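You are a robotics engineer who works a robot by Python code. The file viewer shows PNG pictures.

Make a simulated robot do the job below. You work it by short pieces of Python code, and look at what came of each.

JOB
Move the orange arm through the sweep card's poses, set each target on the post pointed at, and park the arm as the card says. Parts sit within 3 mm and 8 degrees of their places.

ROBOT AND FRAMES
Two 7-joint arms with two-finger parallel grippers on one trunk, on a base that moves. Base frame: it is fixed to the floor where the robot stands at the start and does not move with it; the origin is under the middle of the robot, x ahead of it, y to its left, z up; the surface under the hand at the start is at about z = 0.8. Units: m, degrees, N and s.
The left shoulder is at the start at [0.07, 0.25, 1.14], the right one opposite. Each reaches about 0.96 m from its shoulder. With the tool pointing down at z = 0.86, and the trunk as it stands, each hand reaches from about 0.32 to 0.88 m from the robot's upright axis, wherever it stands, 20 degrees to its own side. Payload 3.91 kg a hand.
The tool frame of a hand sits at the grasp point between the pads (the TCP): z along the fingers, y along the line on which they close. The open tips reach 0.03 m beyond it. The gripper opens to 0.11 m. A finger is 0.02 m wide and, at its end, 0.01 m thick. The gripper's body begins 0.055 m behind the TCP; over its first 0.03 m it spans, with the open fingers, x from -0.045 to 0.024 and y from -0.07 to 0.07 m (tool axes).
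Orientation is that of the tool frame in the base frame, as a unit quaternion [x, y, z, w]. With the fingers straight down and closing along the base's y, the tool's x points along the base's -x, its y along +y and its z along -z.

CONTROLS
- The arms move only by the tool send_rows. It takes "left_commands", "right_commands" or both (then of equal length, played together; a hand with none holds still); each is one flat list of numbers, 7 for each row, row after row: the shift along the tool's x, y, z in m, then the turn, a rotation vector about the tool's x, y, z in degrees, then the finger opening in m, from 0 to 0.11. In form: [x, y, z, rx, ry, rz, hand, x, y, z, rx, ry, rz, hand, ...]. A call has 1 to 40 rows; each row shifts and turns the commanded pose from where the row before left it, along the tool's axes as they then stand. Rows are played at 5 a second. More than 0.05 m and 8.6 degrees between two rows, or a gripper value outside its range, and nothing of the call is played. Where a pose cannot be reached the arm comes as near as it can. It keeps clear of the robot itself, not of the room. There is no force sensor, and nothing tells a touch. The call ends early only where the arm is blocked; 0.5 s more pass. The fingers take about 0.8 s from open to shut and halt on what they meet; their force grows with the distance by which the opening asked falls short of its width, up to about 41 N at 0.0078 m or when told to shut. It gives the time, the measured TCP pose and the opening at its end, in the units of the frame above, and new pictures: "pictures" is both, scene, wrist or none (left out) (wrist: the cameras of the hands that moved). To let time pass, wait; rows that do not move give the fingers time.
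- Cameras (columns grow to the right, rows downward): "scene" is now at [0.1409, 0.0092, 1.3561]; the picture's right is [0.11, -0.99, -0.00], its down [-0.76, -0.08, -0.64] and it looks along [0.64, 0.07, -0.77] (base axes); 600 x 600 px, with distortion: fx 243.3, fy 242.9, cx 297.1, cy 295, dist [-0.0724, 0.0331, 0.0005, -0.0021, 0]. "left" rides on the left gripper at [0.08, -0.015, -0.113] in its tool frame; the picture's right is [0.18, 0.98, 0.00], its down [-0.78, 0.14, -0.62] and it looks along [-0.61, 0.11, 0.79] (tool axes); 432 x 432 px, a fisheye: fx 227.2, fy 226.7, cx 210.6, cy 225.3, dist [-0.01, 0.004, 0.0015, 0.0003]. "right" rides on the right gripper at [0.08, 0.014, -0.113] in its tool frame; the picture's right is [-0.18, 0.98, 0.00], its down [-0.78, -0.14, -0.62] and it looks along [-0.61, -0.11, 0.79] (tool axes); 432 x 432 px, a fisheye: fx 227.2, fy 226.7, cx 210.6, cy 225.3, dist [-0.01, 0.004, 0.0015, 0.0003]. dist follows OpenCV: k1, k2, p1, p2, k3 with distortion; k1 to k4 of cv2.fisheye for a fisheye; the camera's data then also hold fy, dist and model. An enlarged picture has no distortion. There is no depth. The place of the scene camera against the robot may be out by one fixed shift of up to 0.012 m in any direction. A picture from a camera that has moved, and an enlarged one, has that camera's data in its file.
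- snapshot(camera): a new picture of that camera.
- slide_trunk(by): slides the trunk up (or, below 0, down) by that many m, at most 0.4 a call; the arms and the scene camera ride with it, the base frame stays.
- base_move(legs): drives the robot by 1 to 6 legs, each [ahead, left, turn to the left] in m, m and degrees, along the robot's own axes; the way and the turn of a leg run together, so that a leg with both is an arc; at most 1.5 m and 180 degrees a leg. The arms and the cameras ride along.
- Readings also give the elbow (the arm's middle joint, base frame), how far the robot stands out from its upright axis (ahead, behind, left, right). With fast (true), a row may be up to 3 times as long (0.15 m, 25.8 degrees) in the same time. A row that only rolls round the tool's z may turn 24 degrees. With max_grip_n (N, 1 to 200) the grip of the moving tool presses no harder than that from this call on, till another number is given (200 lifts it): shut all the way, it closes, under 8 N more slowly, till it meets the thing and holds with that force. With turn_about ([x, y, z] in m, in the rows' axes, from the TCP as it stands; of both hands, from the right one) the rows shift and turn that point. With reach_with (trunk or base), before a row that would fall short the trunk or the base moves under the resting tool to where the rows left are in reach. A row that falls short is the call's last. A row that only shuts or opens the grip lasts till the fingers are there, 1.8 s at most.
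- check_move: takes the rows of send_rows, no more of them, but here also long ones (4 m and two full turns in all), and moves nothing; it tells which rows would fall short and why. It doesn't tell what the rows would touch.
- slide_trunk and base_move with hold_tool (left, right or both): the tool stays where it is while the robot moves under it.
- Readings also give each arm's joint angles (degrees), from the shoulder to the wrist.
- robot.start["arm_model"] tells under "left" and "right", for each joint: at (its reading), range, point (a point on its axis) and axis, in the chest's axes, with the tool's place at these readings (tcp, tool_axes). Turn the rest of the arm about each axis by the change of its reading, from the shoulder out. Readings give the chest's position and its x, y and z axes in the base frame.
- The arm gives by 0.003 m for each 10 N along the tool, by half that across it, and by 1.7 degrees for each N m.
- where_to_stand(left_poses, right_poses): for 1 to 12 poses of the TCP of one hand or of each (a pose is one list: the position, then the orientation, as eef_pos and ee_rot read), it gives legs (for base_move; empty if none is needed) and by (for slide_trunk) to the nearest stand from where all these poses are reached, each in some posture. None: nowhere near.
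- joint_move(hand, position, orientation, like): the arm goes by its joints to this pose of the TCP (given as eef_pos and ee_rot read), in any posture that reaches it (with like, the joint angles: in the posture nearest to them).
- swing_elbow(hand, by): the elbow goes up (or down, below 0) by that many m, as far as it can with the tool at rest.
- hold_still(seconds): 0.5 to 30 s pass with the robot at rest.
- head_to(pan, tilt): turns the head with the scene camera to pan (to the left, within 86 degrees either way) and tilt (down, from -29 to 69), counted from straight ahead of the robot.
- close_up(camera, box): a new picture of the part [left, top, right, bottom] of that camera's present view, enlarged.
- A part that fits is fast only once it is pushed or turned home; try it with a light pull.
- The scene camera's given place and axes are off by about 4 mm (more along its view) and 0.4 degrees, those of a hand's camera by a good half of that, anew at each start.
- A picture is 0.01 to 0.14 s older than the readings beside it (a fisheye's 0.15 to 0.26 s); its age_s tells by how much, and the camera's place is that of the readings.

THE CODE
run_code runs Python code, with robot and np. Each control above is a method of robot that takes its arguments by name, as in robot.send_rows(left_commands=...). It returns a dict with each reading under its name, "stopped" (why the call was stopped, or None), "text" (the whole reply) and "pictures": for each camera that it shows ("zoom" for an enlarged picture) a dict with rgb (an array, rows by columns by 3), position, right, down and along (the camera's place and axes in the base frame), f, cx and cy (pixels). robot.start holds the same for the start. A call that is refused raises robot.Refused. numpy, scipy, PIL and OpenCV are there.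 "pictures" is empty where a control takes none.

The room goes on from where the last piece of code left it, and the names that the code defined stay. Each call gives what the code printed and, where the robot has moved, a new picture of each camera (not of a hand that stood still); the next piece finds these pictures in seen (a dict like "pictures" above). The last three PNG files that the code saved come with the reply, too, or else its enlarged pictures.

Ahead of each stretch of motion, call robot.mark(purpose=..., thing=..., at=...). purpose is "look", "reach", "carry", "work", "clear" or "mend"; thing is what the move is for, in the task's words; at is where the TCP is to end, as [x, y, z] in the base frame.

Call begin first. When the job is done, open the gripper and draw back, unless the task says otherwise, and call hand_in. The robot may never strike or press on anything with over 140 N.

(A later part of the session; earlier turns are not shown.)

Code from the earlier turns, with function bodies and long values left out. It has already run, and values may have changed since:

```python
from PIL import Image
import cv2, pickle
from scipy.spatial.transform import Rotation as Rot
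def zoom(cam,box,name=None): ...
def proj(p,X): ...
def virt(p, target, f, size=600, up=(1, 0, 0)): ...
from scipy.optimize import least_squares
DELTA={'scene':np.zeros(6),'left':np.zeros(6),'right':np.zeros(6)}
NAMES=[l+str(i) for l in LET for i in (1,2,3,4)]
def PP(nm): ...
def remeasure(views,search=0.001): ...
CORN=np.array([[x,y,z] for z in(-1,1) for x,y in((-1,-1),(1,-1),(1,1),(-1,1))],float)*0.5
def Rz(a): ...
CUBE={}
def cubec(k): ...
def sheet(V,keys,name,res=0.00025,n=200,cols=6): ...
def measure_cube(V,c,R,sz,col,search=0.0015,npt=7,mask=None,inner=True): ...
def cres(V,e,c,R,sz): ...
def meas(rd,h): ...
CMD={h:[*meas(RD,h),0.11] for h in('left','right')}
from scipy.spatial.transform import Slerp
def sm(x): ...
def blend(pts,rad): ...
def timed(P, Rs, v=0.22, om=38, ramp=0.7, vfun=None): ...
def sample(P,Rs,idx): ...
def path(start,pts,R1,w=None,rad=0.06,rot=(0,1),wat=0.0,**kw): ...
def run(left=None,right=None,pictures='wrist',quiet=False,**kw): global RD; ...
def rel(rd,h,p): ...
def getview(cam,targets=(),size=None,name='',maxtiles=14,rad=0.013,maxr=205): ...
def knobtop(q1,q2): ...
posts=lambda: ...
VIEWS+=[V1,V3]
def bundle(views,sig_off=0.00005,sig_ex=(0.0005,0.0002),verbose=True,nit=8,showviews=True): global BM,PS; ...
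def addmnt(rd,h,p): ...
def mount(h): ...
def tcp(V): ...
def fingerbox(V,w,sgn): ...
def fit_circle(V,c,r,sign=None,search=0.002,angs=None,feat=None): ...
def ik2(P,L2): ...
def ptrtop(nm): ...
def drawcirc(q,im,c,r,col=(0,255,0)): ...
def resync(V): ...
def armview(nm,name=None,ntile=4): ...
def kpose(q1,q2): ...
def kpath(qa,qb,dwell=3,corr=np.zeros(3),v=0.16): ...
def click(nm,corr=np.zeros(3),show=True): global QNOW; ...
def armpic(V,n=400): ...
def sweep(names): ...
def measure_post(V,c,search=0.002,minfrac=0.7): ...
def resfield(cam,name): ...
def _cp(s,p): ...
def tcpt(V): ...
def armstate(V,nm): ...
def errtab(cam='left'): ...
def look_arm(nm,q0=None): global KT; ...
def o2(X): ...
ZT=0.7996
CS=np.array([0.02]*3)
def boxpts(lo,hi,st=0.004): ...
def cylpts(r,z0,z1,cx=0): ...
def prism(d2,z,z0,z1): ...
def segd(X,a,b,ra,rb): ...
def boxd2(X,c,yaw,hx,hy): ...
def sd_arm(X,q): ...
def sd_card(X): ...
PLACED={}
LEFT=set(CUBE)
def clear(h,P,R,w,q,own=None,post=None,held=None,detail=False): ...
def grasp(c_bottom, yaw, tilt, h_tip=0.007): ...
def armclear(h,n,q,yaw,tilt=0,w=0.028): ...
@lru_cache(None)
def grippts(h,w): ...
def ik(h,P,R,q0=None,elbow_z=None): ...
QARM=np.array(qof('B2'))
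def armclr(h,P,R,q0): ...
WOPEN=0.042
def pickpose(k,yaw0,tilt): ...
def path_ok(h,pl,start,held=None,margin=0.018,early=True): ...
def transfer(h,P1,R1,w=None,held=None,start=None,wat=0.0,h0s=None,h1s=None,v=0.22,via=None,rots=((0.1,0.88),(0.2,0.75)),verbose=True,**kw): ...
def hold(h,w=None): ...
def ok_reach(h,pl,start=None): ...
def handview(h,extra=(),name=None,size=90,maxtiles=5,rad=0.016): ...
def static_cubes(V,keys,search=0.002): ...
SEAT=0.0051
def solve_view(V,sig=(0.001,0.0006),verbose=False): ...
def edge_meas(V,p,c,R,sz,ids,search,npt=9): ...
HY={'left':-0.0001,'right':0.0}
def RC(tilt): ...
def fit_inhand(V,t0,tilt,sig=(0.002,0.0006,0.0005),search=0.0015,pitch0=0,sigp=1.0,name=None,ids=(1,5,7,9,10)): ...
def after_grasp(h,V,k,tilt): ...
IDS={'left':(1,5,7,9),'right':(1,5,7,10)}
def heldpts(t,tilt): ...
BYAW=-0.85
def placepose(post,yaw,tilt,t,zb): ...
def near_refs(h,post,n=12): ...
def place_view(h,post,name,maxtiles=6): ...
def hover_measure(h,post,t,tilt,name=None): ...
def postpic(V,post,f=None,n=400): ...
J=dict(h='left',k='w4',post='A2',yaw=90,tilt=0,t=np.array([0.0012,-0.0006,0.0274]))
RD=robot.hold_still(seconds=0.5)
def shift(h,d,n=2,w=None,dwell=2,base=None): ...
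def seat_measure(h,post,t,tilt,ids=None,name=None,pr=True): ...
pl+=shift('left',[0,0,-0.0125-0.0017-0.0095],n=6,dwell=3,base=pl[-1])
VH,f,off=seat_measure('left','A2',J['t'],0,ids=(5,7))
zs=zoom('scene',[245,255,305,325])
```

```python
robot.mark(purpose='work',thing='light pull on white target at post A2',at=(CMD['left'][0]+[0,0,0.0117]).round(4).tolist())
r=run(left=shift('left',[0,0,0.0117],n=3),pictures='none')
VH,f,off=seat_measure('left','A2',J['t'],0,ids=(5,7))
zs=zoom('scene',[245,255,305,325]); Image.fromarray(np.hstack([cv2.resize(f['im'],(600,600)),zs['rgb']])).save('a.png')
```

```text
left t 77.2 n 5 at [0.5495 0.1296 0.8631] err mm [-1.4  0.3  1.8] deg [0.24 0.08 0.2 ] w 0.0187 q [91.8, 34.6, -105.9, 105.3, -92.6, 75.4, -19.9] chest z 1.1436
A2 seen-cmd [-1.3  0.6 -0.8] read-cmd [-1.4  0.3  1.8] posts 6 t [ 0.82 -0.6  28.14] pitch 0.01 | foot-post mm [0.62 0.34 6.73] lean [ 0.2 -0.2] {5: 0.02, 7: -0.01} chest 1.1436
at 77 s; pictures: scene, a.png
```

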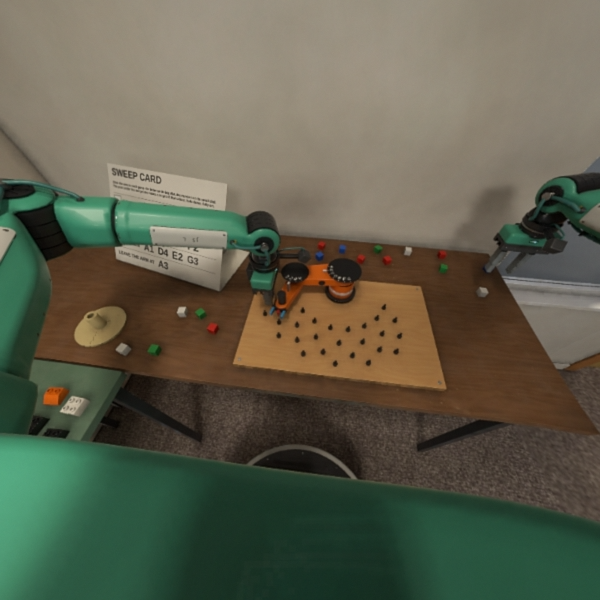

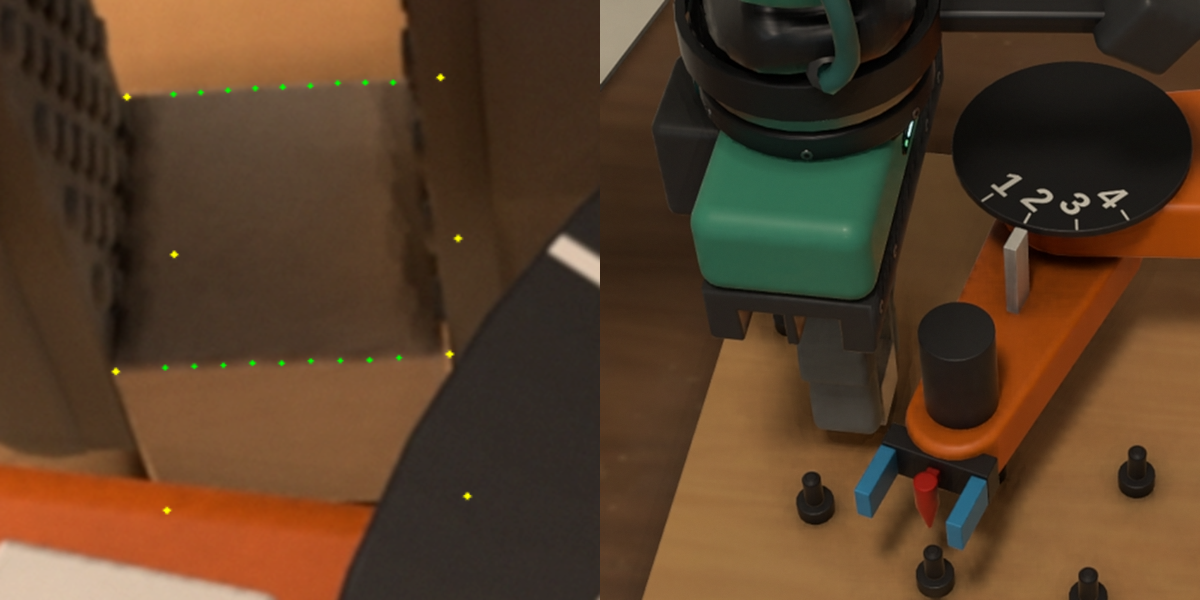

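```python
HSZ=np.array([0.0199,0.02,0.0199]); HY['left']=-0.0006
WREL=0.029
def release(h,w=WREL,thing='target'):
    st=hold(h,w); robot.mark(purpose='clear',thing=thing,at=(st[0]+[0,0,0.04]).round(4).tolist()); run(**{h:[st]},pictures='none',quiet=True)
COL={'w':'white','r':'red','b':'blue','g':'green'}
def widen(pl,P0,w0,w1,dist=0.045):
    out=[]; on=False
    for P,R,w in pl:
        on=on or np.linalg.norm(P-P0)>dist; out.append((P,R,w1 if on else w0))
    return out
def plan_pick(h,k,yaw0,tilt,start=None,**kw):
    P,R=pickpose(k,yaw0,tilt); start=start or hold(h)
    pl=transfer(h,P,R,w=WOPEN,start=start,wat=0.3,h1s=kw.pop('h1s',[0.055,0.07,0.09,0.11,0.13,0.15,0.18]),**kw); ok_reach(h,pl,start); return pl
def do_pick(h,k,tilt,pl,other=None):
    global J
    P,R=pl[-1][:2]; robot.mark(purpose='reach',thing=COL[k[0]]+' target',at=P.round(4).tolist())
    r=run(**{h:pl+[(P,R,0.0)]},pictures='both',quiet=True,max_grip_n=200)
    near=sorted([j for j in LEFT if j!=k],key=lambda j:np.linalg.norm(CUBE[j][:2]-CUBE[k][:2]))[:2]
    V=handview(h,[cubec(j) for j in near],rad=0.02,name='grip_'+k,maxtiles=3)
    P,R=tcp(V); Pm=meas(RD,h)[0]; P=0.5*(P+Pm); t0=R.T@(np.r_[CUBE[k][:2],ZT+0.01]-P); t0b=t0.copy(); t0[1]=HY[h]
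    f=fit_inhand(V,t0,tilt,search=0.002,sig=(0.002,0.0004,0.0004),ids=IDS[h])
    print(k,'t',RD['time_s'],'w',RD[h+'_width'],'read-cmd',(1000*(P-V.cmd[0])).round(1),'prior',(1000*t0b).round(2),'fit',(1000*f['t']).round(2),'pitch',round(f['pitch'],2),{a:(v[0].item(),v[1]) for a,v in f['info'].items()},'q',RD[h+'_joint angles'])
    LEFT.discard(k); J=dict(h=h,k=k,tilt=tilt,t=f['t'],im=f['im'],V=V)
    if not 0.0175<RD[h+'_width']<0.0205: raise RuntimeError('bad grip')
def set_placed(post,k,yaw): PLACED[post]=(k,yaw+BYAW)
robot.mark(purpose='work',thing='press white target home on post A2',at=(CMD['left'][0]+[0,0,-0.002]).round(4).tolist())
run(left=shift('left',[-0.0003,-0.0002,-0.0045],n=2,dwell=0),pictures='none',quiet=True)
set_placed('A2','w4',90)
CMD['left'][0]=CMD['left'][0]+[-0.0018,0.0005,0.0]
release('left',thing='white target on post A2')
pl=plan_pick('left','w3',98,0); print(np.array([p[0] for p in pl]).round(3).tolist(),[p[2] for p in pl])
do_pick('left','w3',0,pl)
def fit_placed(V,post,name=None):
    k,yaw=PLACED[post]; x=np.r_[PP(post)+[0,0,SEAT+0.01],0,0,yaw*1e-3]; x0=x.copy()
    pose=lambda x:(x[:3],Rot.from_rotvec([x[3]*1e3,x[4]*1e3,0],degrees=True).as_matrix()@Rz(x[5]*1e3)); Vs_=V if isinstance(V,list) else [V]
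    for sr in(0.002,0.001,0.0007):
        es=[(v,measure_cube(v,*pose(x),CS,k[0],sr)) for v in Vs_]; es=[(v,e) for v,e in es if e is not None and e['frac']>0.4]
        if not es: return None
        x=least_squares(lambda x:np.concatenate([cres(v,e,*pose(x),CS)/0.0003 for v,e in es]+[(x[:2]-x0[:2])/0.0006,(x[2:3]-x0[2:3])/0.005,(x[3:]-x0[3:])/0.005]),x,loss='soft_l1',x_scale=1e-3).x
    return dict(d=1000*(x[:3]-x0[:3]),lean=1e3*x[3:5],yaw=1e3*x[5],frac=[round(e['frac'],2) for v,e in es],pose=pose(x))
def scene_check(posts_,n=300):
    V=getview('scene',[PP(p)+[0,0,0.015] for p in posts_]+[PP(p)+[0,0,0.008] for p in NAMES if p not in PLACED],rad=0.02,maxtiles=4)
    V.skip=set(PLACED); remeasure([V],0.003); solve_view(V); ims=[]
    for p in posts_:
        f=fit_placed(V,p); c=PP(p)+[0,0,0.013]; q=virt(V.best(c),c,np.linalg.norm(c-V.o)/0.0002*n/300,n,up=(0,0,1)); im=np.clip(q['rgb']*1.3,0,255).astype(np.uint8); cv2.putText(im,p,(5,22),0,0.7,(255,255,255),2); ims.append(im)
        print(' ',p,PLACED[p][0],None if f is None else ('off mm',f['d'].round(1).tolist(),'lean',f['lean'].round(1).tolist(),'yaw',round(f['yaw'],1),f['frac']))
    return ims,V
ims,_=scene_check(['A2'],400); Image.fromarray(np.hstack([J['im']]+ims)).save('a.png')
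```

```text
plan up 0.04 down 0.07 rot (0.1, 0.88) rad 0.12 rows 11 len 0.298 tightest ('A2', np.float64(3.5), array([0.547, 0.136, 0.874]))
[[0.549, 0.13, 0.86], [0.547, 0.136, 0.874], [0.542, 0.163, 0.889], [0.533, 0.2, 0.898], [0.525, 0.239, 0.901], [0.516, 0.277, 0.902], [0.508, 0.316, 0.897], [0.5, 0.35, 0.881], [0.497, 0.367, 0.855], [0.496, 0.369, 0.839], [0.496, 0.369, 0.836]] [0.029, 0.029, 0.029, 0.042, 0.042, 0.042, 0.042, 0.042, 0.042, 0.042, 0.042]
w3 t 82.2 w 0.0192 read-cmd [ 1.9 -0.2  1. ] prior [-0.37  1.72 27.97] fit [ 1.26 -0.48 28.07] pitch -1.01 {1: (0.06, 49), 5: (-0.02, 32), 7: (0.06, 82), 9: (-0.03, 66)} q [93.9, 67.5, -112.3, 113.8, -96.4, 72.5, -34.9]
  A2 w4 ('off mm', [0.1, -0.2, 0.7], 'lean', [-0.1, -0.7], 'yaw', np.float64(89.2), [np.float64(0.57)])
at 82 s; pictures: scene, left, a.png
```

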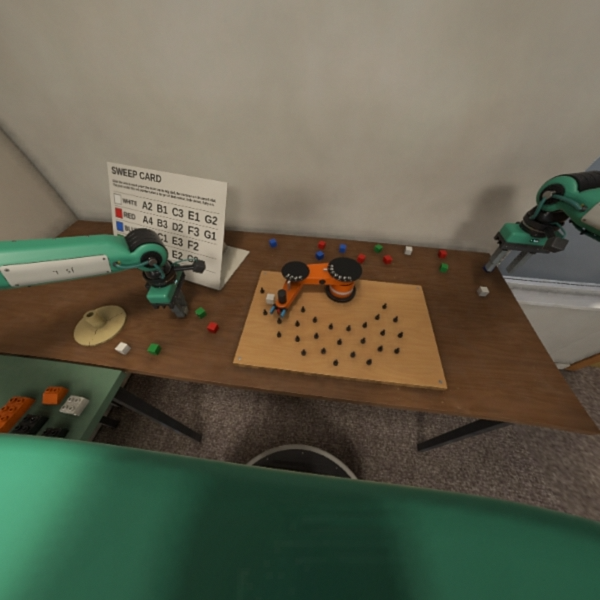

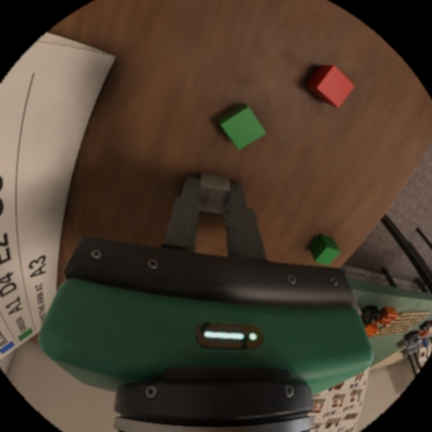

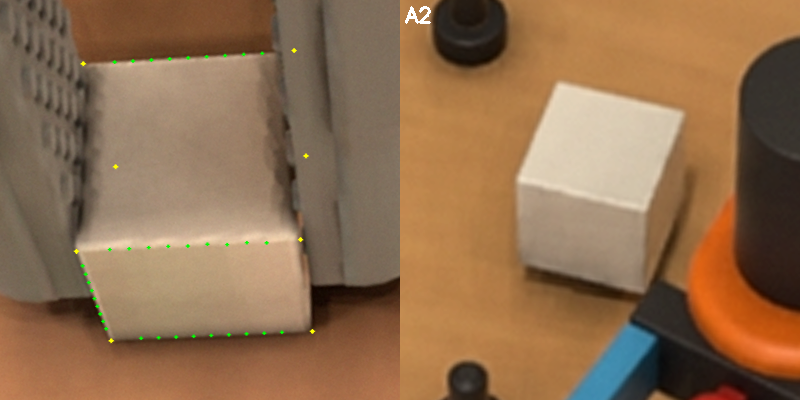

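```python
HOV=0.0215
def place_clear(h,post,yaw,tilt,t,w=WREL):
    o=[clear(h,*placepose(post,yaw,tilt,t,zb),w,QARM,post=post) for zb in(0.003,0.015,0.03,0.05)]; return min(o)
def do_carry(post,yaw,**kw):
    h,t,tilt=J['h'],J['t'],J['tilt']; J['post']=post; J['yaw']=yaw
    c=place_clear(h,post,yaw,tilt,t); print('room at post',c)
    if c[0]<3.5: raise RuntimeError('tight')
    P,R=placepose(post,yaw,tilt,t,HOV); pl=transfer(h,P,R,held=heldpts(t,tilt),**kw); ok_reach(h,pl+[(placepose(post,yaw,tilt,t,0.002)[0],R,0.0)])
    robot.mark(purpose='carry',thing=COL[J['k'][0]]+' target to post '+post,at=placepose(post,yaw,tilt,t,SEAT)[0].round(4).tolist())
    run(**{h:pl+[pl[-1]]*2},pictures='both',quiet=True)
    return remeasure_hover()
def remeasure_hover(ids=None):
    h,post=J['h'],J['post']
    V=place_view(h,post,h[0].upper()+'_hov'+post); f=fit_inhand(V,J['t'],J['tilt'],sig=(0.001,0.0003,0.0002),search=0.001,ids=ids or IDS[h],sigp=0.7)
    P,R=tcpt(V); off=f['c']-f['R'][:,2]*0.01-PP(post)
    print(post,'hover t',RD['time_s'],'seen-cmd',(1000*(P-V.cmd[0])).round(1),np.degrees(Rot.from_matrix(R@V.cmd[1].T).as_rotvec()).round(2),'posts',len(V.E),'rms',round(V.rms,2),'extra',(1000*V.extra[3:]).round(1),'t',(1000*f['t']).round(2),'pitch',round(f['pitch'],2),'| foot-post mm',(1000*off).round(2),'lean',np.degrees(f['R'][:2,2]).round(1),{a:(v[0].item(),v[1]) for a,v in f['info'].items()})
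    J.update(off=off,VH=V,f=f,err=P-V.cmd[0],Rerr=R@V.cmd[1].T); J['good']=len(V.E)>=3 and V.rms<0.2 and max(abs(v[0]) for v in f['info'].values())<0.2 and np.linalg.norm(f['t']-J['t'])<0.0008 and np.abs(V.extra[3:]).max()<0.002
    return np.hstack([f['im'],postpic(V,post)])
def do_insert(over=0.0028,ids=None):
    h,post,off=J['h'],J['post'],J['off']; P,R,w=hold(h); dz=SEAT-over-off[2]; lat=np.r_[-off[:2],0]
    fr=[0.08,0.22,0.45,0.72,0.92,1.0] if np.linalg.norm(lat)>0.0012 else [0.12,0.38,0.68,0.9,1.0]
    pl=[(P+lat*(0.8 if i==0 else 1)+[0,0,dz*a],R,w) for i,a in enumerate(fr)]
    robot.mark(purpose='work',thing='press '+COL[J['k'][0]]+' target home on post '+post,at=(pl[-1][0]+[0,0,over]).round(4).tolist())
    run(**{h:pl+[pl[-1]]*2},pictures='both',quiet=True)
    V,f,o=seat_measure(h,post,J['f']['t'],J['tilt'],ids=ids or (5,7)); J['seat']=o; J['VS']=V; J['fs']=f
    J['seated']=abs(o[2]-SEAT)<0.0013 and np.abs(o[:2]).max()<0.0016 and np.linalg.norm(f['t']-J['f']['t'])<0.001
    print('  seated',J['seated']); return f['im']
def do_release(w=WREL):
    h=J['h']; set_placed(J['post'],J['k'],J['yaw']); CMD[h][0]=CMD[h][0]+J['err']*[0.7,0.7,0.7]
    release(h,w,COL[J['k'][0]]+' target on post '+J['post'])
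print({y:place_clear('left','B1',y,0,J['t']) for y in(60,75,90,105)})
im=do_carry('B1',90); print(J['good']); Image.fromarray(im).save('a.png')
```

```text
{60: (np.float64(2.9), 'A2'), 75: (np.float64(3.9), 'A2'), 90: (np.float64(5.3), 'A2'), 105: (np.float64(3.7), 'arm')}
room at post (np.float64(5.3), 'A2')
plan up 0.055 down 0.04 rot (0.1, 0.88) rad 0.12 rows 10 len 0.276 tightest ('B1', np.float64(3.1), array([0.51 , 0.138, 0.875]))
B1 hover t 84.9 seen-cmd [ 0.3 -1.2  1.1] [-0.12  0.4   0.05] posts 8 rms 0.09 extra [ 1.7  0.8 -0.2] t [ 1.55 -0.54 28.1 ] pitch 0.12 | foot-post mm [ 0.1  -1.58 22.55] lean [0.4 0.2] {1: (0.1, 1), 5: (0.07, 52), 7: (0.04, 101), 9: (0.11, 1)}
True
at 85 s; pictures: scene, left, a.png
```

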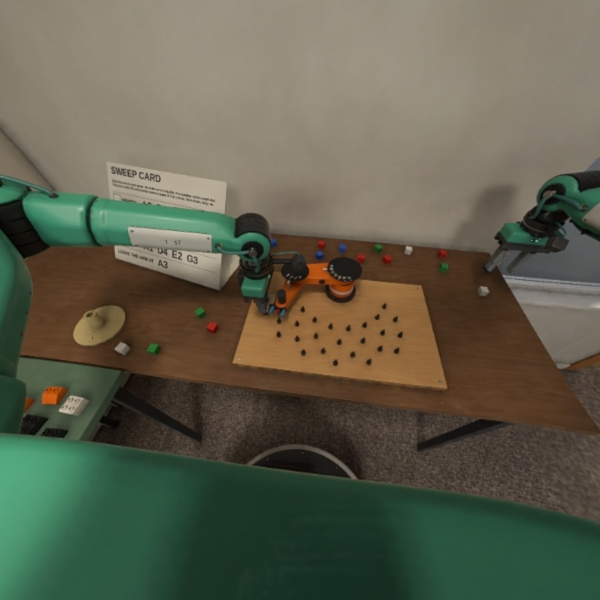

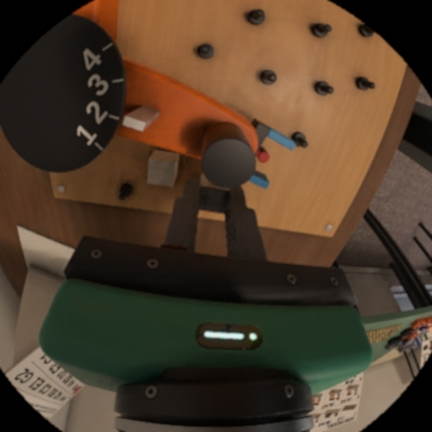

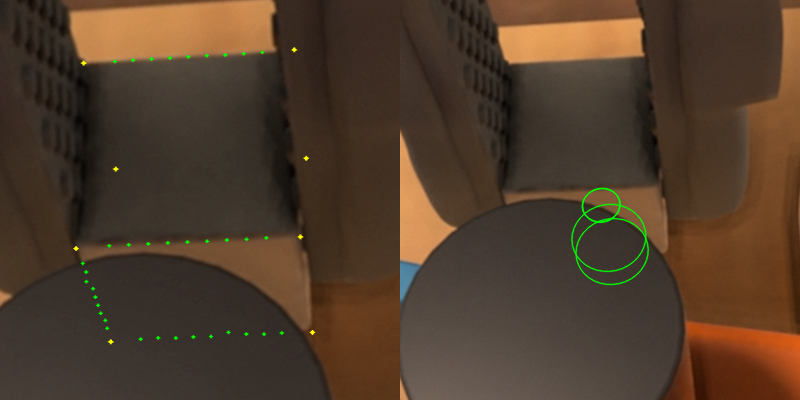

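```python
im=do_insert(ids=(7,)); Image.fromarray(im).save('a.png')
```

```text
B1 seen-cmd [-0.  -1.2  4.5] read-cmd [ 0.1 -1.   3.9] posts 6 t [ 1.45 -0.54 28.09] pitch 0.0 | foot-post mm [-0.3   0.13  5.77] lean [0.3 0.1] {7: -0.02} chest 1.1385
  seated True
at 87 s; pictures: scene, left, a.png
```

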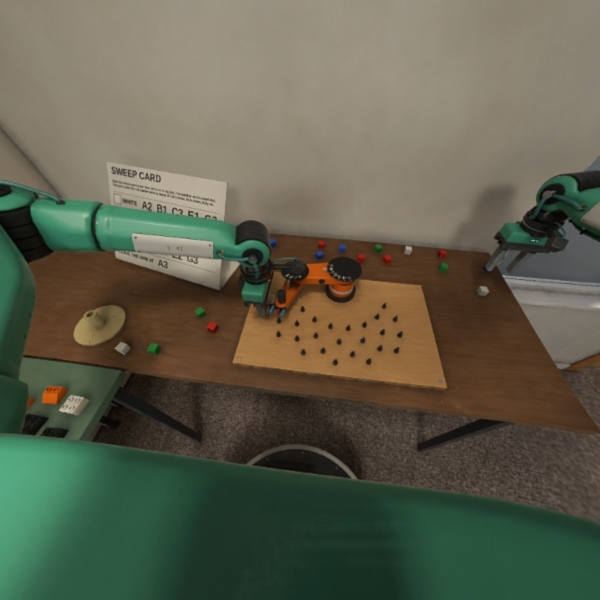

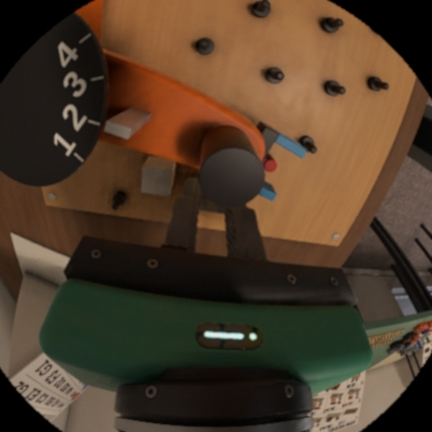

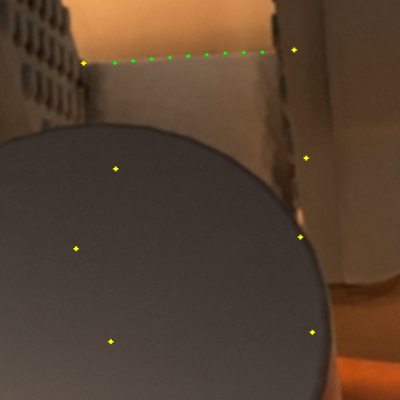

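```python
do_release(0.028)
pl=plan_pick('left','w5',77,0); do_pick('left','w5',0,pl)
ims,_=scene_check(['A2','B1'],400)
print({y:place_clear('left','C3',y,0,J['t']) for y in(0,45,90)})
im=do_carry('C3',90); print(J['good']); Image.fromarray(np.vstack([np.hstack([J['im'],ims[1]]),im])).save('a.png')
```

```text
plan up 0.055 down 0.055 rot (0.1, 0.88) rad 0.12 rows 13 len 0.415 tightest ('B1', np.float64(2.6), array([0.509, 0.141, 0.867]))
w5 t 90.7 w 0.0185 read-cmd [1.9 2.3 0.5] prior [ 2.66  1.23 27.54] fit [ 2.29 -0.43 27.58] pitch -0.94 {1: (0.05, 87), 5: (-0.05, 92), 7: (0.03, 69), 9: (-0.02, 123)} q [91.0, 94.7, -110.2, 125.8, -101.7, 74.5, -70.2]
  A2 w4 ('off mm', [0.1, -0.1, 0.6], 'lean', [0.0, -0.3], 'yaw', np.float64(89.4), [np.float64(0.57)])
  B1 w3 ('off mm', [-0.2, 0.5, 0.1], 'lean', [-0.4, -0.2], 'yaw', np.float64(89.1), [np.float64(0.57)])
{0: (np.float64(15.6), 'C2'), 45: (np.float64(13.9), 'C2'), 90: (np.float64(13.0), 'D2')}
room at post (np.float64(13.0), 'D2')
plan up 0.04 down 0.055 rot (0.1, 0.88) rad 0.12 rows 16 len 0.526 tightest ('arm', np.float64(19.0), array([0.441, 0.069, 0.919]))
C3 hover t 95.0 seen-cmd [ 1.  -1.6 -0.9] [0.23 0.2  0.18] posts 12 rms 0.09 extra [ 1.2 -0.9 -0.5] t [ 2.33 -0.53 27.64] pitch -0.14 | foot-post mm [ 0.96 -1.42 20.52] lean [ 0.2 -0.4] {1: (0.08, 116), 5: (0.08, 37), 7: (0.13, 56), 9: (0.01, 41)}
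True
at 95 s; pictures: scene, left, a.png
```

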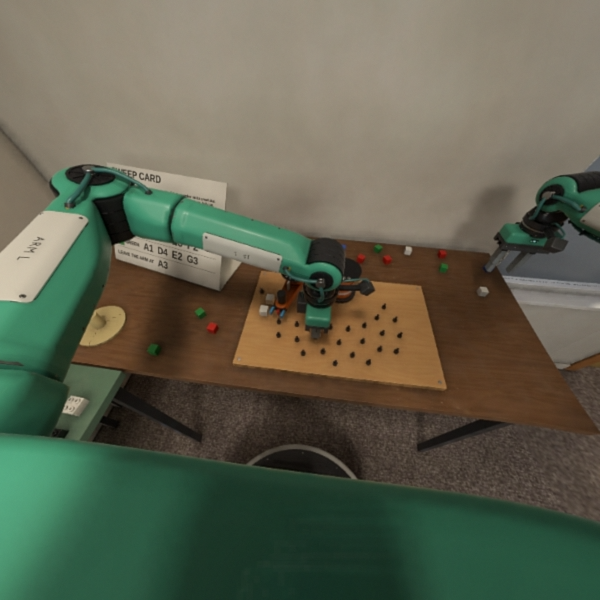

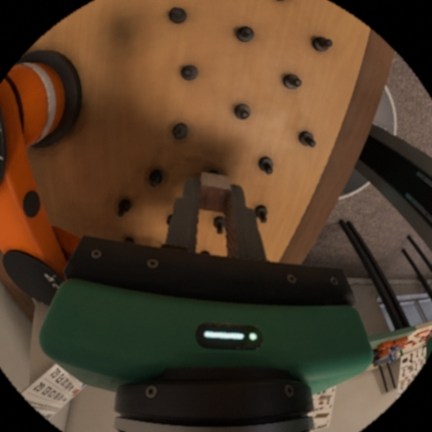

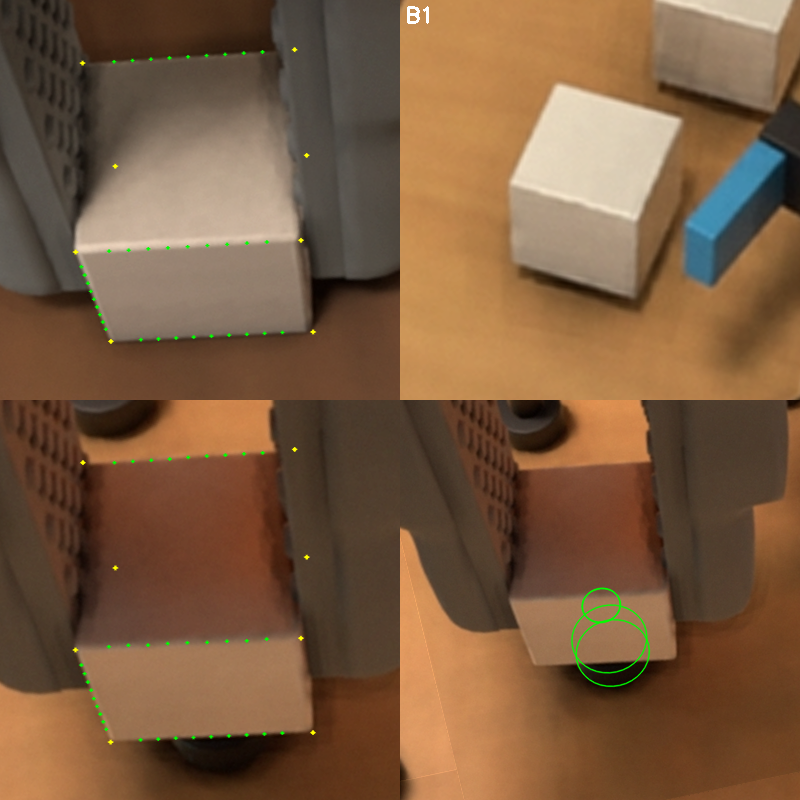

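```python
def blend(pts,rad,lead=(0,0)):
    pts=[np.asarray(p,float) for p in pts]; out=[pts[0]]
    for i in range(1,len(pts)-1):
        a,b,c=pts[i-1:i+2]; la,lc=np.linalg.norm(a-b),np.linalg.norm(c-b)
        ra=min(rad,la-lead[0] if i==1 else la*0.5); rc=min(rad,lc-lead[1] if i==len(pts)-2 else lc*0.5)
        A=b+(a-b)/la*ra; C=b+(c-b)/lc*rc
        for t in np.linspace(0,1,30): out.append((1-t)**2*A+2*t*(1-t)*b+t*t*C)
    out.append(pts[-1]); out=np.array(out); s=np.r_[0,np.cumsum(np.linalg.norm(np.diff(out,axis=0),axis=1)+1e-9)]
    u=np.linspace(0,s[-1],400); return np.stack([np.interp(u,s,out[:,k]) for k in range(3)],-1)
def path(start,pts,R1,w=None,rad=0.06,rot=(0,1),wat=0.0,lead=(0,0),**kw):
    P=blend([start[0]]+list(pts),rad,lead); u=np.linspace(0,1,len(P)); L=np.linalg.norm(np.diff(P,axis=0),axis=1).sum()
    r0=max(rot[0],(lead[0]+0.008)/L if lead[0] else 0); r1=min(rot[1],1-(lead[1]+0.008)/L if lead[1] else 1)
    x=np.clip((u-r0)/(r1-r0),0,1)
    if (r0,r1)!=(0,1): x=0.6*x+0.4*sm(x)
    Rs=Slerp([0,1],Rot.from_matrix([start[1],R1]))(x)
    idx=timed(P,Rs,**kw); w=start[2] if w is None else w
    return [(p,R,w if i/(len(P)-1)>=wat else start[2]) for (p,R),i in zip(sample(P,Rs,idx),idx)]
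def transfer(h,P1,R1,w=None,held=None,start=None,wat=0.0,h0s=None,h1s=None,v=0.22,via=None,rots=((0.05,0.93),(0.2,0.75)),verbose=True,lead=None,**kw):
    start=start or CMD[h]; P0=start[0]; best=None; hs=[0.04,0.055,0.07,0.09,0.11,0.13,0.15,0.18]; C=[]
    lead=lead or ((0.012,0.018) if held is None else (0.006,0.004))
    for a in (h0s or hs):
        for b in (h1s or hs):
            pts=[P0+[0,0,a]]+([np.r_[via,max(P0[2]+a,P1[2]+b)]] if via is not None else [])+[P1+[0,0,b],P1]
            for rad in (0.12,0.06):
                L=np.linalg.norm(np.diff(blend([P0]+pts,rad,lead),axis=0),axis=1).sum()
                for j,rot in enumerate(rots): C.append((L+0.015*j,pts,rad,rot,a,b))
    C.sort(key=lambda c:c[0])
    for L,pts,rad,rot,a,b in C:
        pl=path(start,pts,R1,w=w,rad=rad,rot=rot,wat=wat,v=v,lead=lead,**kw); wv=path_ok(h,pl,start,held)
        if best is None or wv[0]>best[0]: best=wv
        if wv[0]>=0:
            if verbose: print('plan up',a,'down',b,'rot',rot,'rad',rad,'rows',len(pl),'len',round(L,3),'tightest',wv[1:])
            return pl
    raise RuntimeError('no clear path %s'%(best,))
im=do_insert()
if J['seated']:
    do_release(); pl=plan_pick('left','r5',79,0); do_pick('left','r5',0,pl); JL=J
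    ims,_=scene_check(['C3'],400); Image.fromarray(np.hstack([im,J['im']]+ims)).save('a.png')
```

```text
C3 seen-cmd [ 1.3 -0.7  2.2] read-cmd [ 2.  -0.3  1.1] posts 11 t [ 2.46 -0.53 27.69] pitch 0.42 | foot-post mm [0.28 0.38 5.4 ] lean [0.2 0.5] {5: 0.19, 7: 0.07} chest 1.1407
  seated True
plan up 0.11 down 0.07 rot (0.05, 0.93) rad 0.12 rows 13 len 0.38 tightest ('arm', np.float64(18.1), array([0.454, 0.084, 0.944]))
r5 t 101.2 w 0.0191 read-cmd [-0.2  2.6 -0.1] prior [ 2.46 -0.86 26.87] fit [ 2.48 -0.52 26.85] pitch -0.1 {1: (-0.0, 46), 5: (-0.01, 55), 7: (-0.01, 45), 9: (-0.03, 64)} q [92.1, 59.0, -112.0, 123.9, -100.5, 72.8, -34.8]
  C3 w5 ('off mm', [0.0, 0.4, 0.7], 'lean', [-0.1, -0.3], 'yaw', np.float64(89.3), [np.float64(1.0)])
at 101 s; pictures: scene, left, a.png
```

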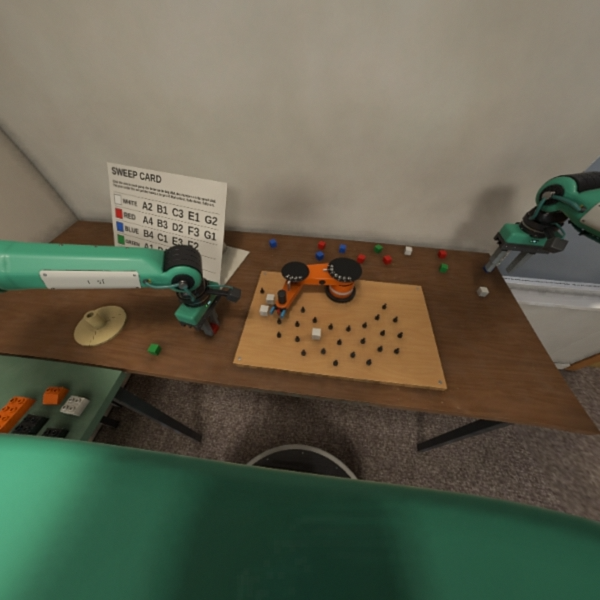

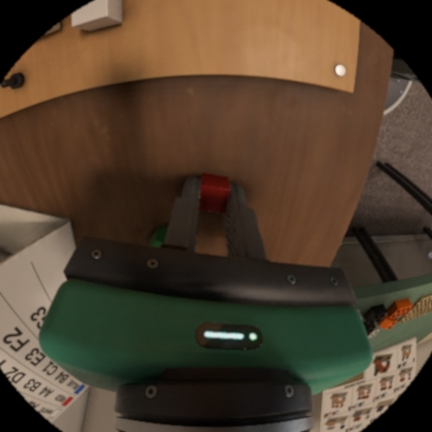

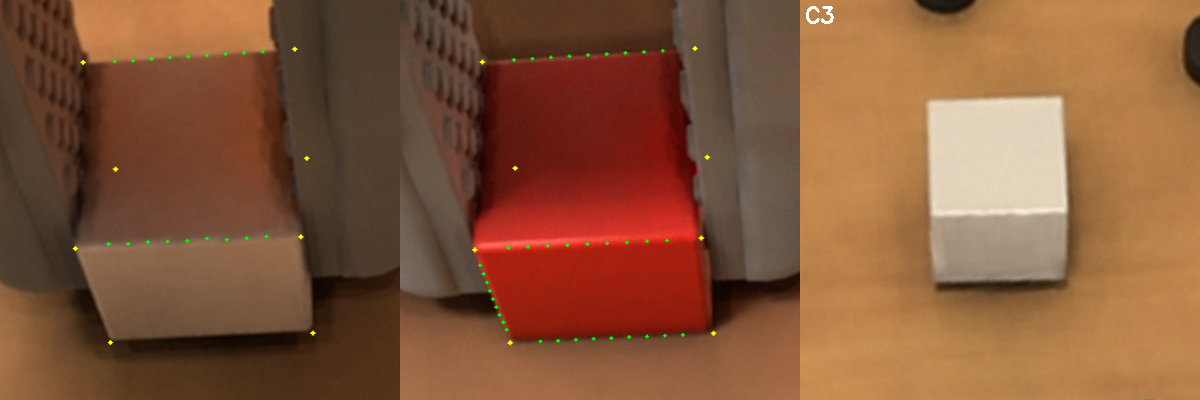

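```python
VR=getview('right',[cubec(k) for k in('w2','g2','w1','r3','g1','r2')],name='R_hoverw2b',rad=0.018,maxr=225); addmnt(RD,'right',VR.raw)
static_cubes(VR,['w2','g2','w1','r3','g1','r2'],0.004); solve_view(VR,sig=(0.003,0.002)); static_cubes(VR,['w2','g2','w1','r3','g1','r2'],0.0015); solve_view(VR,sig=(0.003,0.002))
print([c[3] for c in VR.C],np.degrees(VR.extra[:3]).round(2),(1000*VR.extra[3:]).round(2),VR.rms, tcp(VR)[0],meas(RD,'right')[0],CMD['right'][0])
sheet(VR,['w2','g2','w1','r3','g1','r2'],'b.png')
CMD['right'][0]=0.5*(CMD['right'][0]+0.5*(tcp(VR)[0]+meas(RD,'right')[0]))
P,R=pickpose('w2',-3,0); pl=path(CMD['right'],[P+[0,0,0.05],P],R,w=0.045,rad=0.05,lead=(0,0.025),v=0.15); ok_reach('right',pl)
do_pick('right','w2',0,pl); Image.fromarray(J['im']).save('a.png')
```

```text
['w2', 'g2', 'w1', 'r3', 'g1'] [ 0.01 -0.01  0.02] [0.01 1.42 0.85] 0.11319539357937046 [ 0.66865191 -0.49078782  0.92847918] [ 0.6708 -0.4929  0.9285] [ 0.67075564 -0.4909498   0.92758743]
w2 t 103.7 w 0.0194 read-cmd [ 0.2  0.7 -2.2] prior [ 0.16 -0.8  24.81] fit [-0.2  -0.02 25.02] pitch -0.95 {1: (0.11, 96), 5: (0.02, 49), 7: (0.11, 122), 10: (0.01, 100)} q [79.3, 55.6, -90.2, 69.4, -92.3, 79.2, -163.4]
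at 104 s; pictures: scene, right, b.png, a.png
```

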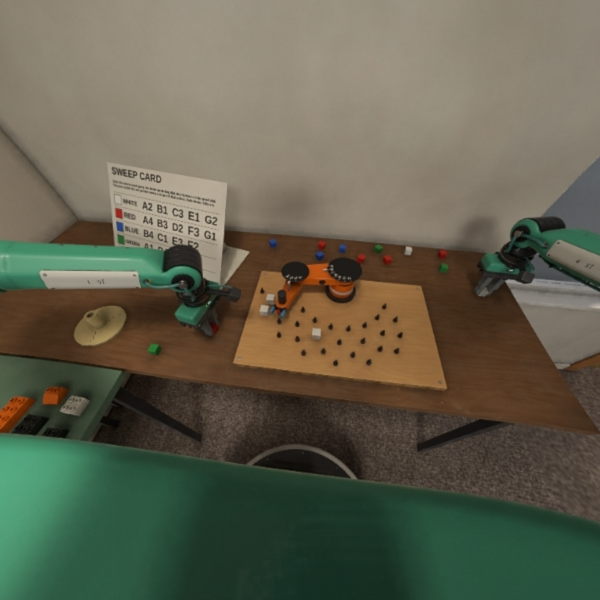

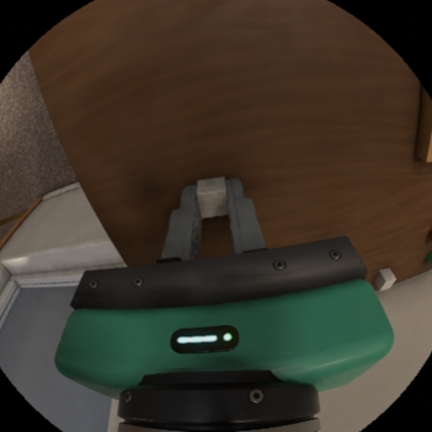

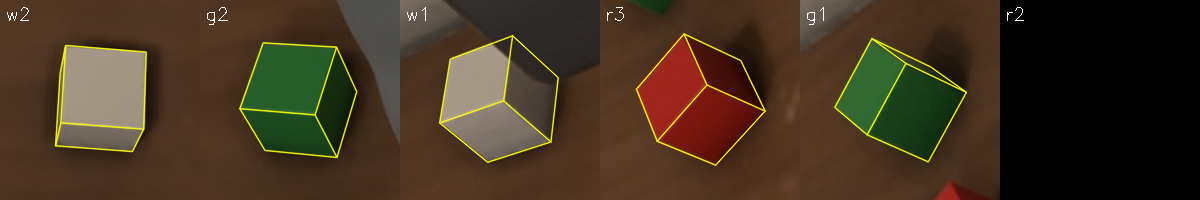

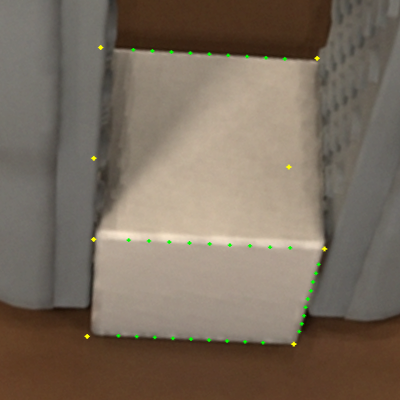

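```python
f2=fit_inhand(J['V'],J['t'],0,sig=(0.005,0.005,0.005),ids=IDS['right'],sigp=0.4); print('free',1000*f2['t'],f2['info'])
f2=fit_inhand(JL['V'],JL['t'],0,sig=(0.005,0.005,0.005),ids=IDS['left'],sigp=0.4); print('free left',1000*f2['t'],1000*JL['t'],f2['info'])
J['t']=J['t']+[-0.0002,0,0.0004]
im=do_carry('E1',0); print(J['good']); Image.fromarray(im).save('a.png')
```

```text
free [-1.0387404  -0.28183735 26.4997073 ] {1: (np.float64(0.06), 95), 5: (np.float64(-0.18), 48), 7: (np.float64(-0.02), 123), 10: (np.float64(0.03), 103)}
free left [ 2.50865618 -0.51893779 26.80060243] [ 2.48251891 -0.52084109 26.84692702] {1: (np.float64(0.01), 45), 5: (np.float64(-0.02), 54), 7: (np.float64(-0.01), 45), 9: (np.float64(-0.02), 64)}
room at post (np.float64(11.6), 'D2')
plan up 0.04 down 0.04 rot (0.05, 0.93) rad 0.12 rows 17 len 0.567 tightest ('E1', np.float64(3.1), array([ 0.388, -0.053,  0.872]))
E1 hover t 108.2 seen-cmd [-1.   0.5  0.6] [ 0.06  0.25 -0.1 ] posts 8 rms 0.05 extra [ 1.3 -0.9 -1.5] t [-0.43 -0.14 25.46] pitch 0.47 | foot-post mm [-1.23  0.44 22.02] lean [ 0.7 -0.1] {1: (0.05, 161), 5: (0.31, 41), 7: (0.19, 37), 10: (-0.0, 101)}
False
at 108 s; pictures: scene, right, a.png
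```

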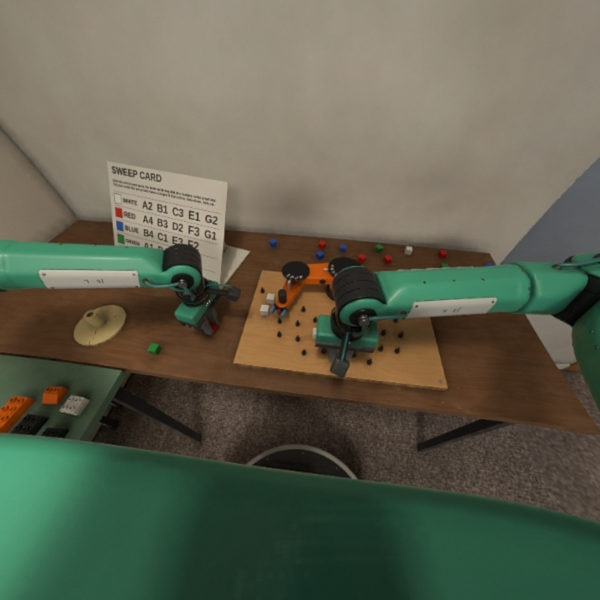

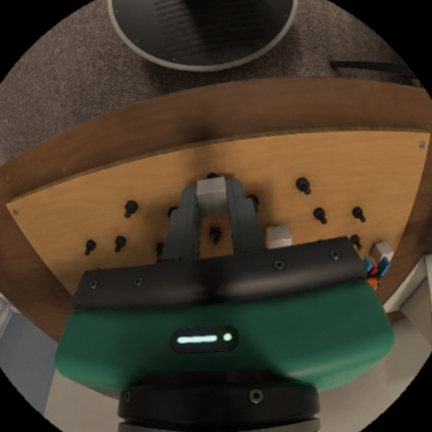

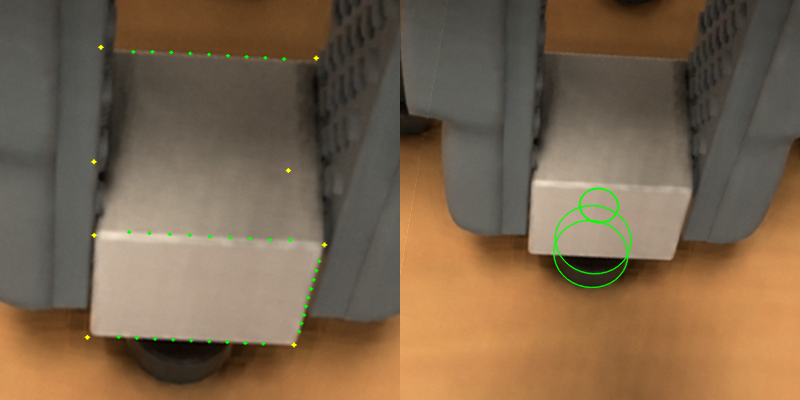

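```python
VIEWS.append(J['VH']); Dold=DELTA['right'].copy()
bundle(VIEWS,sig_ex=(0.001,0.0006),showviews=False); print(J['VH'].extra,VIEWS[1].extra)
def refit_grasp(J):
    V=J['V']; P,R=tcp(V); P=0.5*(P+meas(V.rd,J['h'])[0]); t0=R.T@(np.r_[CUBE[J['k']][:2],ZT+0.01]-P); t0[1]=HY[J['h']]
    f=fit_inhand(V,t0,J['tilt'],search=0.002,sig=(0.002,0.0006,0.0004),ids=IDS[J['h']],sigp=0.4); print('grasp',1000*t0,1000*f['t'],f['info']); return f
def fit_inhand(V,t0,tilt,sig=(0.002,0.0006,0.0005),search=0.0015,pitch0=0,sigp=1.0,name=None,ids=(1,5,7,9,10)):
    P,R=tcpt(V); x0=np.r_[t0,pitch0*1e-3]; x=x0.copy()
    def pose(x): return P+R@x[:3],R@RC(tilt+x[3]*1e3)
    p=V.best(pose(x)[0],0.011)
    for sr in (search,0.0006):
        e=edge_meas(V,p,*pose(x),HSZ,ids,sr); w=np.clip(e['con']/15,0.02,1)/0.0004*np.where(e['ID']==5,0.3,1)
        up=R.T@np.array([0,0,1.]); fw=np.cross([0,1,0],up)
        def f(x):
            d=x-x0; return np.r_[cres(V,e,*pose(x),HSZ)*w,d[:3]@fw/sig[0],d[1]/sig[1],d[:3]@up/sig[2],d[3]/(sigp*1e-3)]
        s=least_squares(f,x,loss='soft_l1',f_scale=0.7,x_scale=1e-3); x=s.x
    r=cres(V,e,*pose(x),HSZ); info={k:(round(1000*np.median(r[e['ID']==k]),2),int(np.median(e['con'][e['ID']==k]))) for k in ids}
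    c,Rc=pose(x); q=virt(V.pics()[:1]+[p],c,1700,400,up=R@[-1,0,0]); g=200/max(np.percentile(q['rgb'],99),80); im=np.clip(q['rgb']*g,0,255).astype(np.uint8)
    for u in proj(q,e['E']): cv2.circle(im,tuple((u*16).astype(int)),20,(0,255,0),-1,cv2.LINE_AA,4)
    for u in proj(q,c+(CORN*HSZ)@Rc.T): cv2.circle(im,tuple((u*16).astype(int)),30,(255,255,0),-1,cv2.LINE_AA,4)
    return dict(t=x[:3],pitch=x[3]*1e3,c=c,R=Rc,info=info,im=im,q=q)
f=refit_grasp(J); J['t']=f['t']
im=remeasure_hover(); print(J['good']); Image.fromarray(im).save('a.png')
```

```text
BM [ 0.61422 -0.06321  0.81547 79.14679  0.12997  0.11005] sd [0.0002  0.0002  0.00142 0.08519 0.00007 0.00006]
PS [ 5.85  5.12  2.82 16.28  2.79 16.36]
scene [0.086 0.116 0.34 ] [-0.42  1.04  6.81] sd [0.05 0.07 0.08] [0.85 1.08 1.2 ]
left [0.133 0.168 0.176] [-1.33 -1.56 -1.52] sd [0.03 0.06 0.07] [0.29 0.9  1.13]
right [-0.165 -0.086 -0.186] [-2.03 -0.57 -0.54] sd [0.08 0.07 0.08] [0.55 0.99 1.17]
[-0.00042008 -0.00037026  0.00076189  0.00051424 -0.00035799 -0.00053425] [ 0.00023993  0.00027628 -0.00096486 -0.00069698  0.00030685  0.00048591]
grasp [ 0.19499433  0.         24.87580961] [ 0.34093759  0.81215018 25.26267483] {1: (np.float64(0.13), 96), 5: (np.float64(-0.19), 49), 7: (np.float64(0.12), 123), 10: (np.float64(0.05), 101)}
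E1 hover t 108.2 seen-cmd [-0.1 -0.3  0.1] [ 0.03  0.25 -0.15] posts 8 rms 0.06 extra [ 0.7 -0.4 -0.4] t [ 0.34  0.79 25.3 ] pitch 0.01 | foot-post mm [-1.09  0.44 21.84] lean [ 0.3 -0. ] {1: (0.05, 161), 5: (0.46, 41), 7: (0.11, 37), 10: (0.02, 103)}
False
at 108 s; pictures: a.png
```

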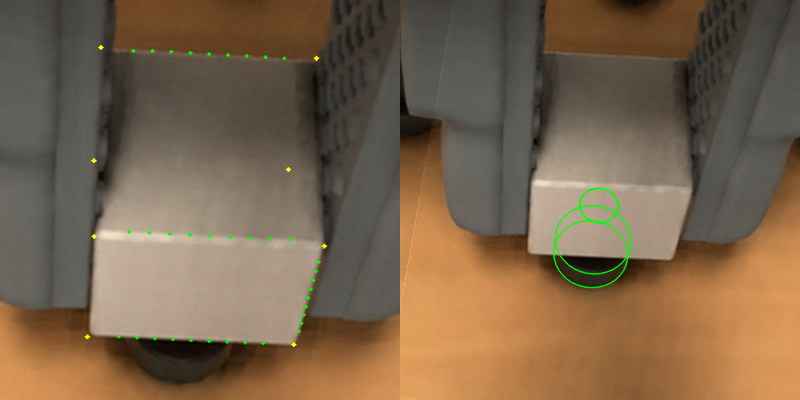

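```python
HY['right']=0.0008; J['off']=J['off']+[0.0002,0,-0.0003]
im=do_insert(ids=(1,7,10)); Image.fromarray(im).save('a.png')
```

```text
E1 seen-cmd [ 0.5 -0.1  3.3] read-cmd [0.7 0.4 3.5] posts 8 t [ 0.39  0.82 25.4 ] pitch -0.27 | foot-post mm [0.42 0.25 5.65] lean [ 0. -0.] {1: 0.08, 7: 0.1, 10: 0.0} chest 1.1406
  seated True
at 110 s; pictures: scene, right, a.png
```

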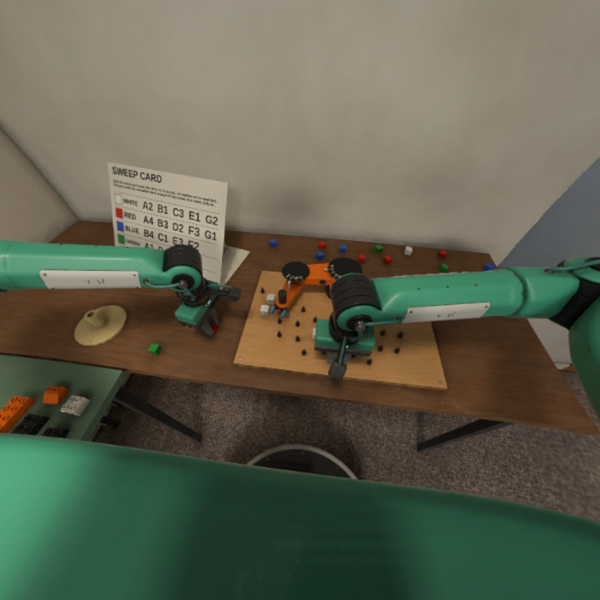

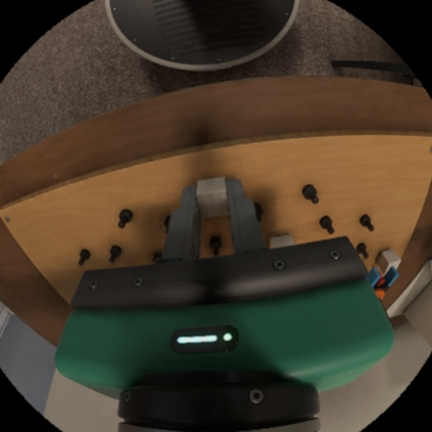

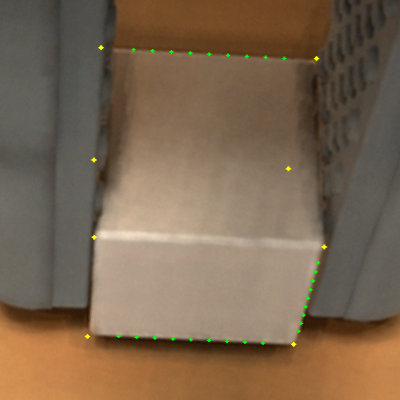

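```python
VIEWS.append(J['VS'])
do_release()
pl=plan_pick('right','w1',-8,15); print(np.array([p[0] for p in pl]).round(3).tolist()); do_pick('right','w1',15,pl)
ims,_=scene_check(['E1'],400)
print({y:place_clear('right','G2',y,15,J['t']) for y in(0,-45,-90)})
Image.fromarray(np.hstack([J['im'],ims[0]])).save('a.png')
```

```text
plan up 0.04 down 0.055 rot (0.05, 0.93) rad 0.12 rows 17 len 0.56 tightest ('E1', np.float64(4.9), array([ 0.397, -0.058,  0.876]))
[[0.389, -0.054, 0.856], [0.391, -0.055, 0.872], [0.416, -0.069, 0.886], [0.452, -0.089, 0.891], [0.488, -0.109, 0.893], [0.524, -0.13, 0.892], [0.56, -0.15, 0.892], [0.597, -0.17, 0.892], [0.633, -0.19, 0.892], [0.669, -0.211, 0.891], [0.705, -0.231, 0.891], [0.741, -0.251, 0.891], [0.777, -0.272, 0.888], [0.812, -0.291, 0.878], [0.83, -0.301, 0.855], [0.83, -0.301, 0.838], [0.83, -0.301, 0.835]]
w1 t 114.6 w 0.0192 read-cmd [ 0.5  1.9 -0.3] prior [ 0.86 -1.86 26.39] fit [ 0.5   0.89 27.1 ] pitch 0.43 {1: (0.1, 132), 5: (-0.19, 56), 7: (0.16, 142), 10: (-0.02, 90)} q [80.8, 26.8, -90.0, 48.7, -101.7, 68.5, -147.4]
  E1 w2 ('off mm', [0.1, -0.1, 0.8], 'lean', [0.1, -0.2], 'yaw', np.float64(-1.8), [np.float64(0.98)])
{0: (np.float64(14.4), 'F3'), -45: (np.float64(14.2), 'F3'), -90: (np.float64(14.3), 'G1')}
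at 115 s; pictures: scene, right, a.png
```

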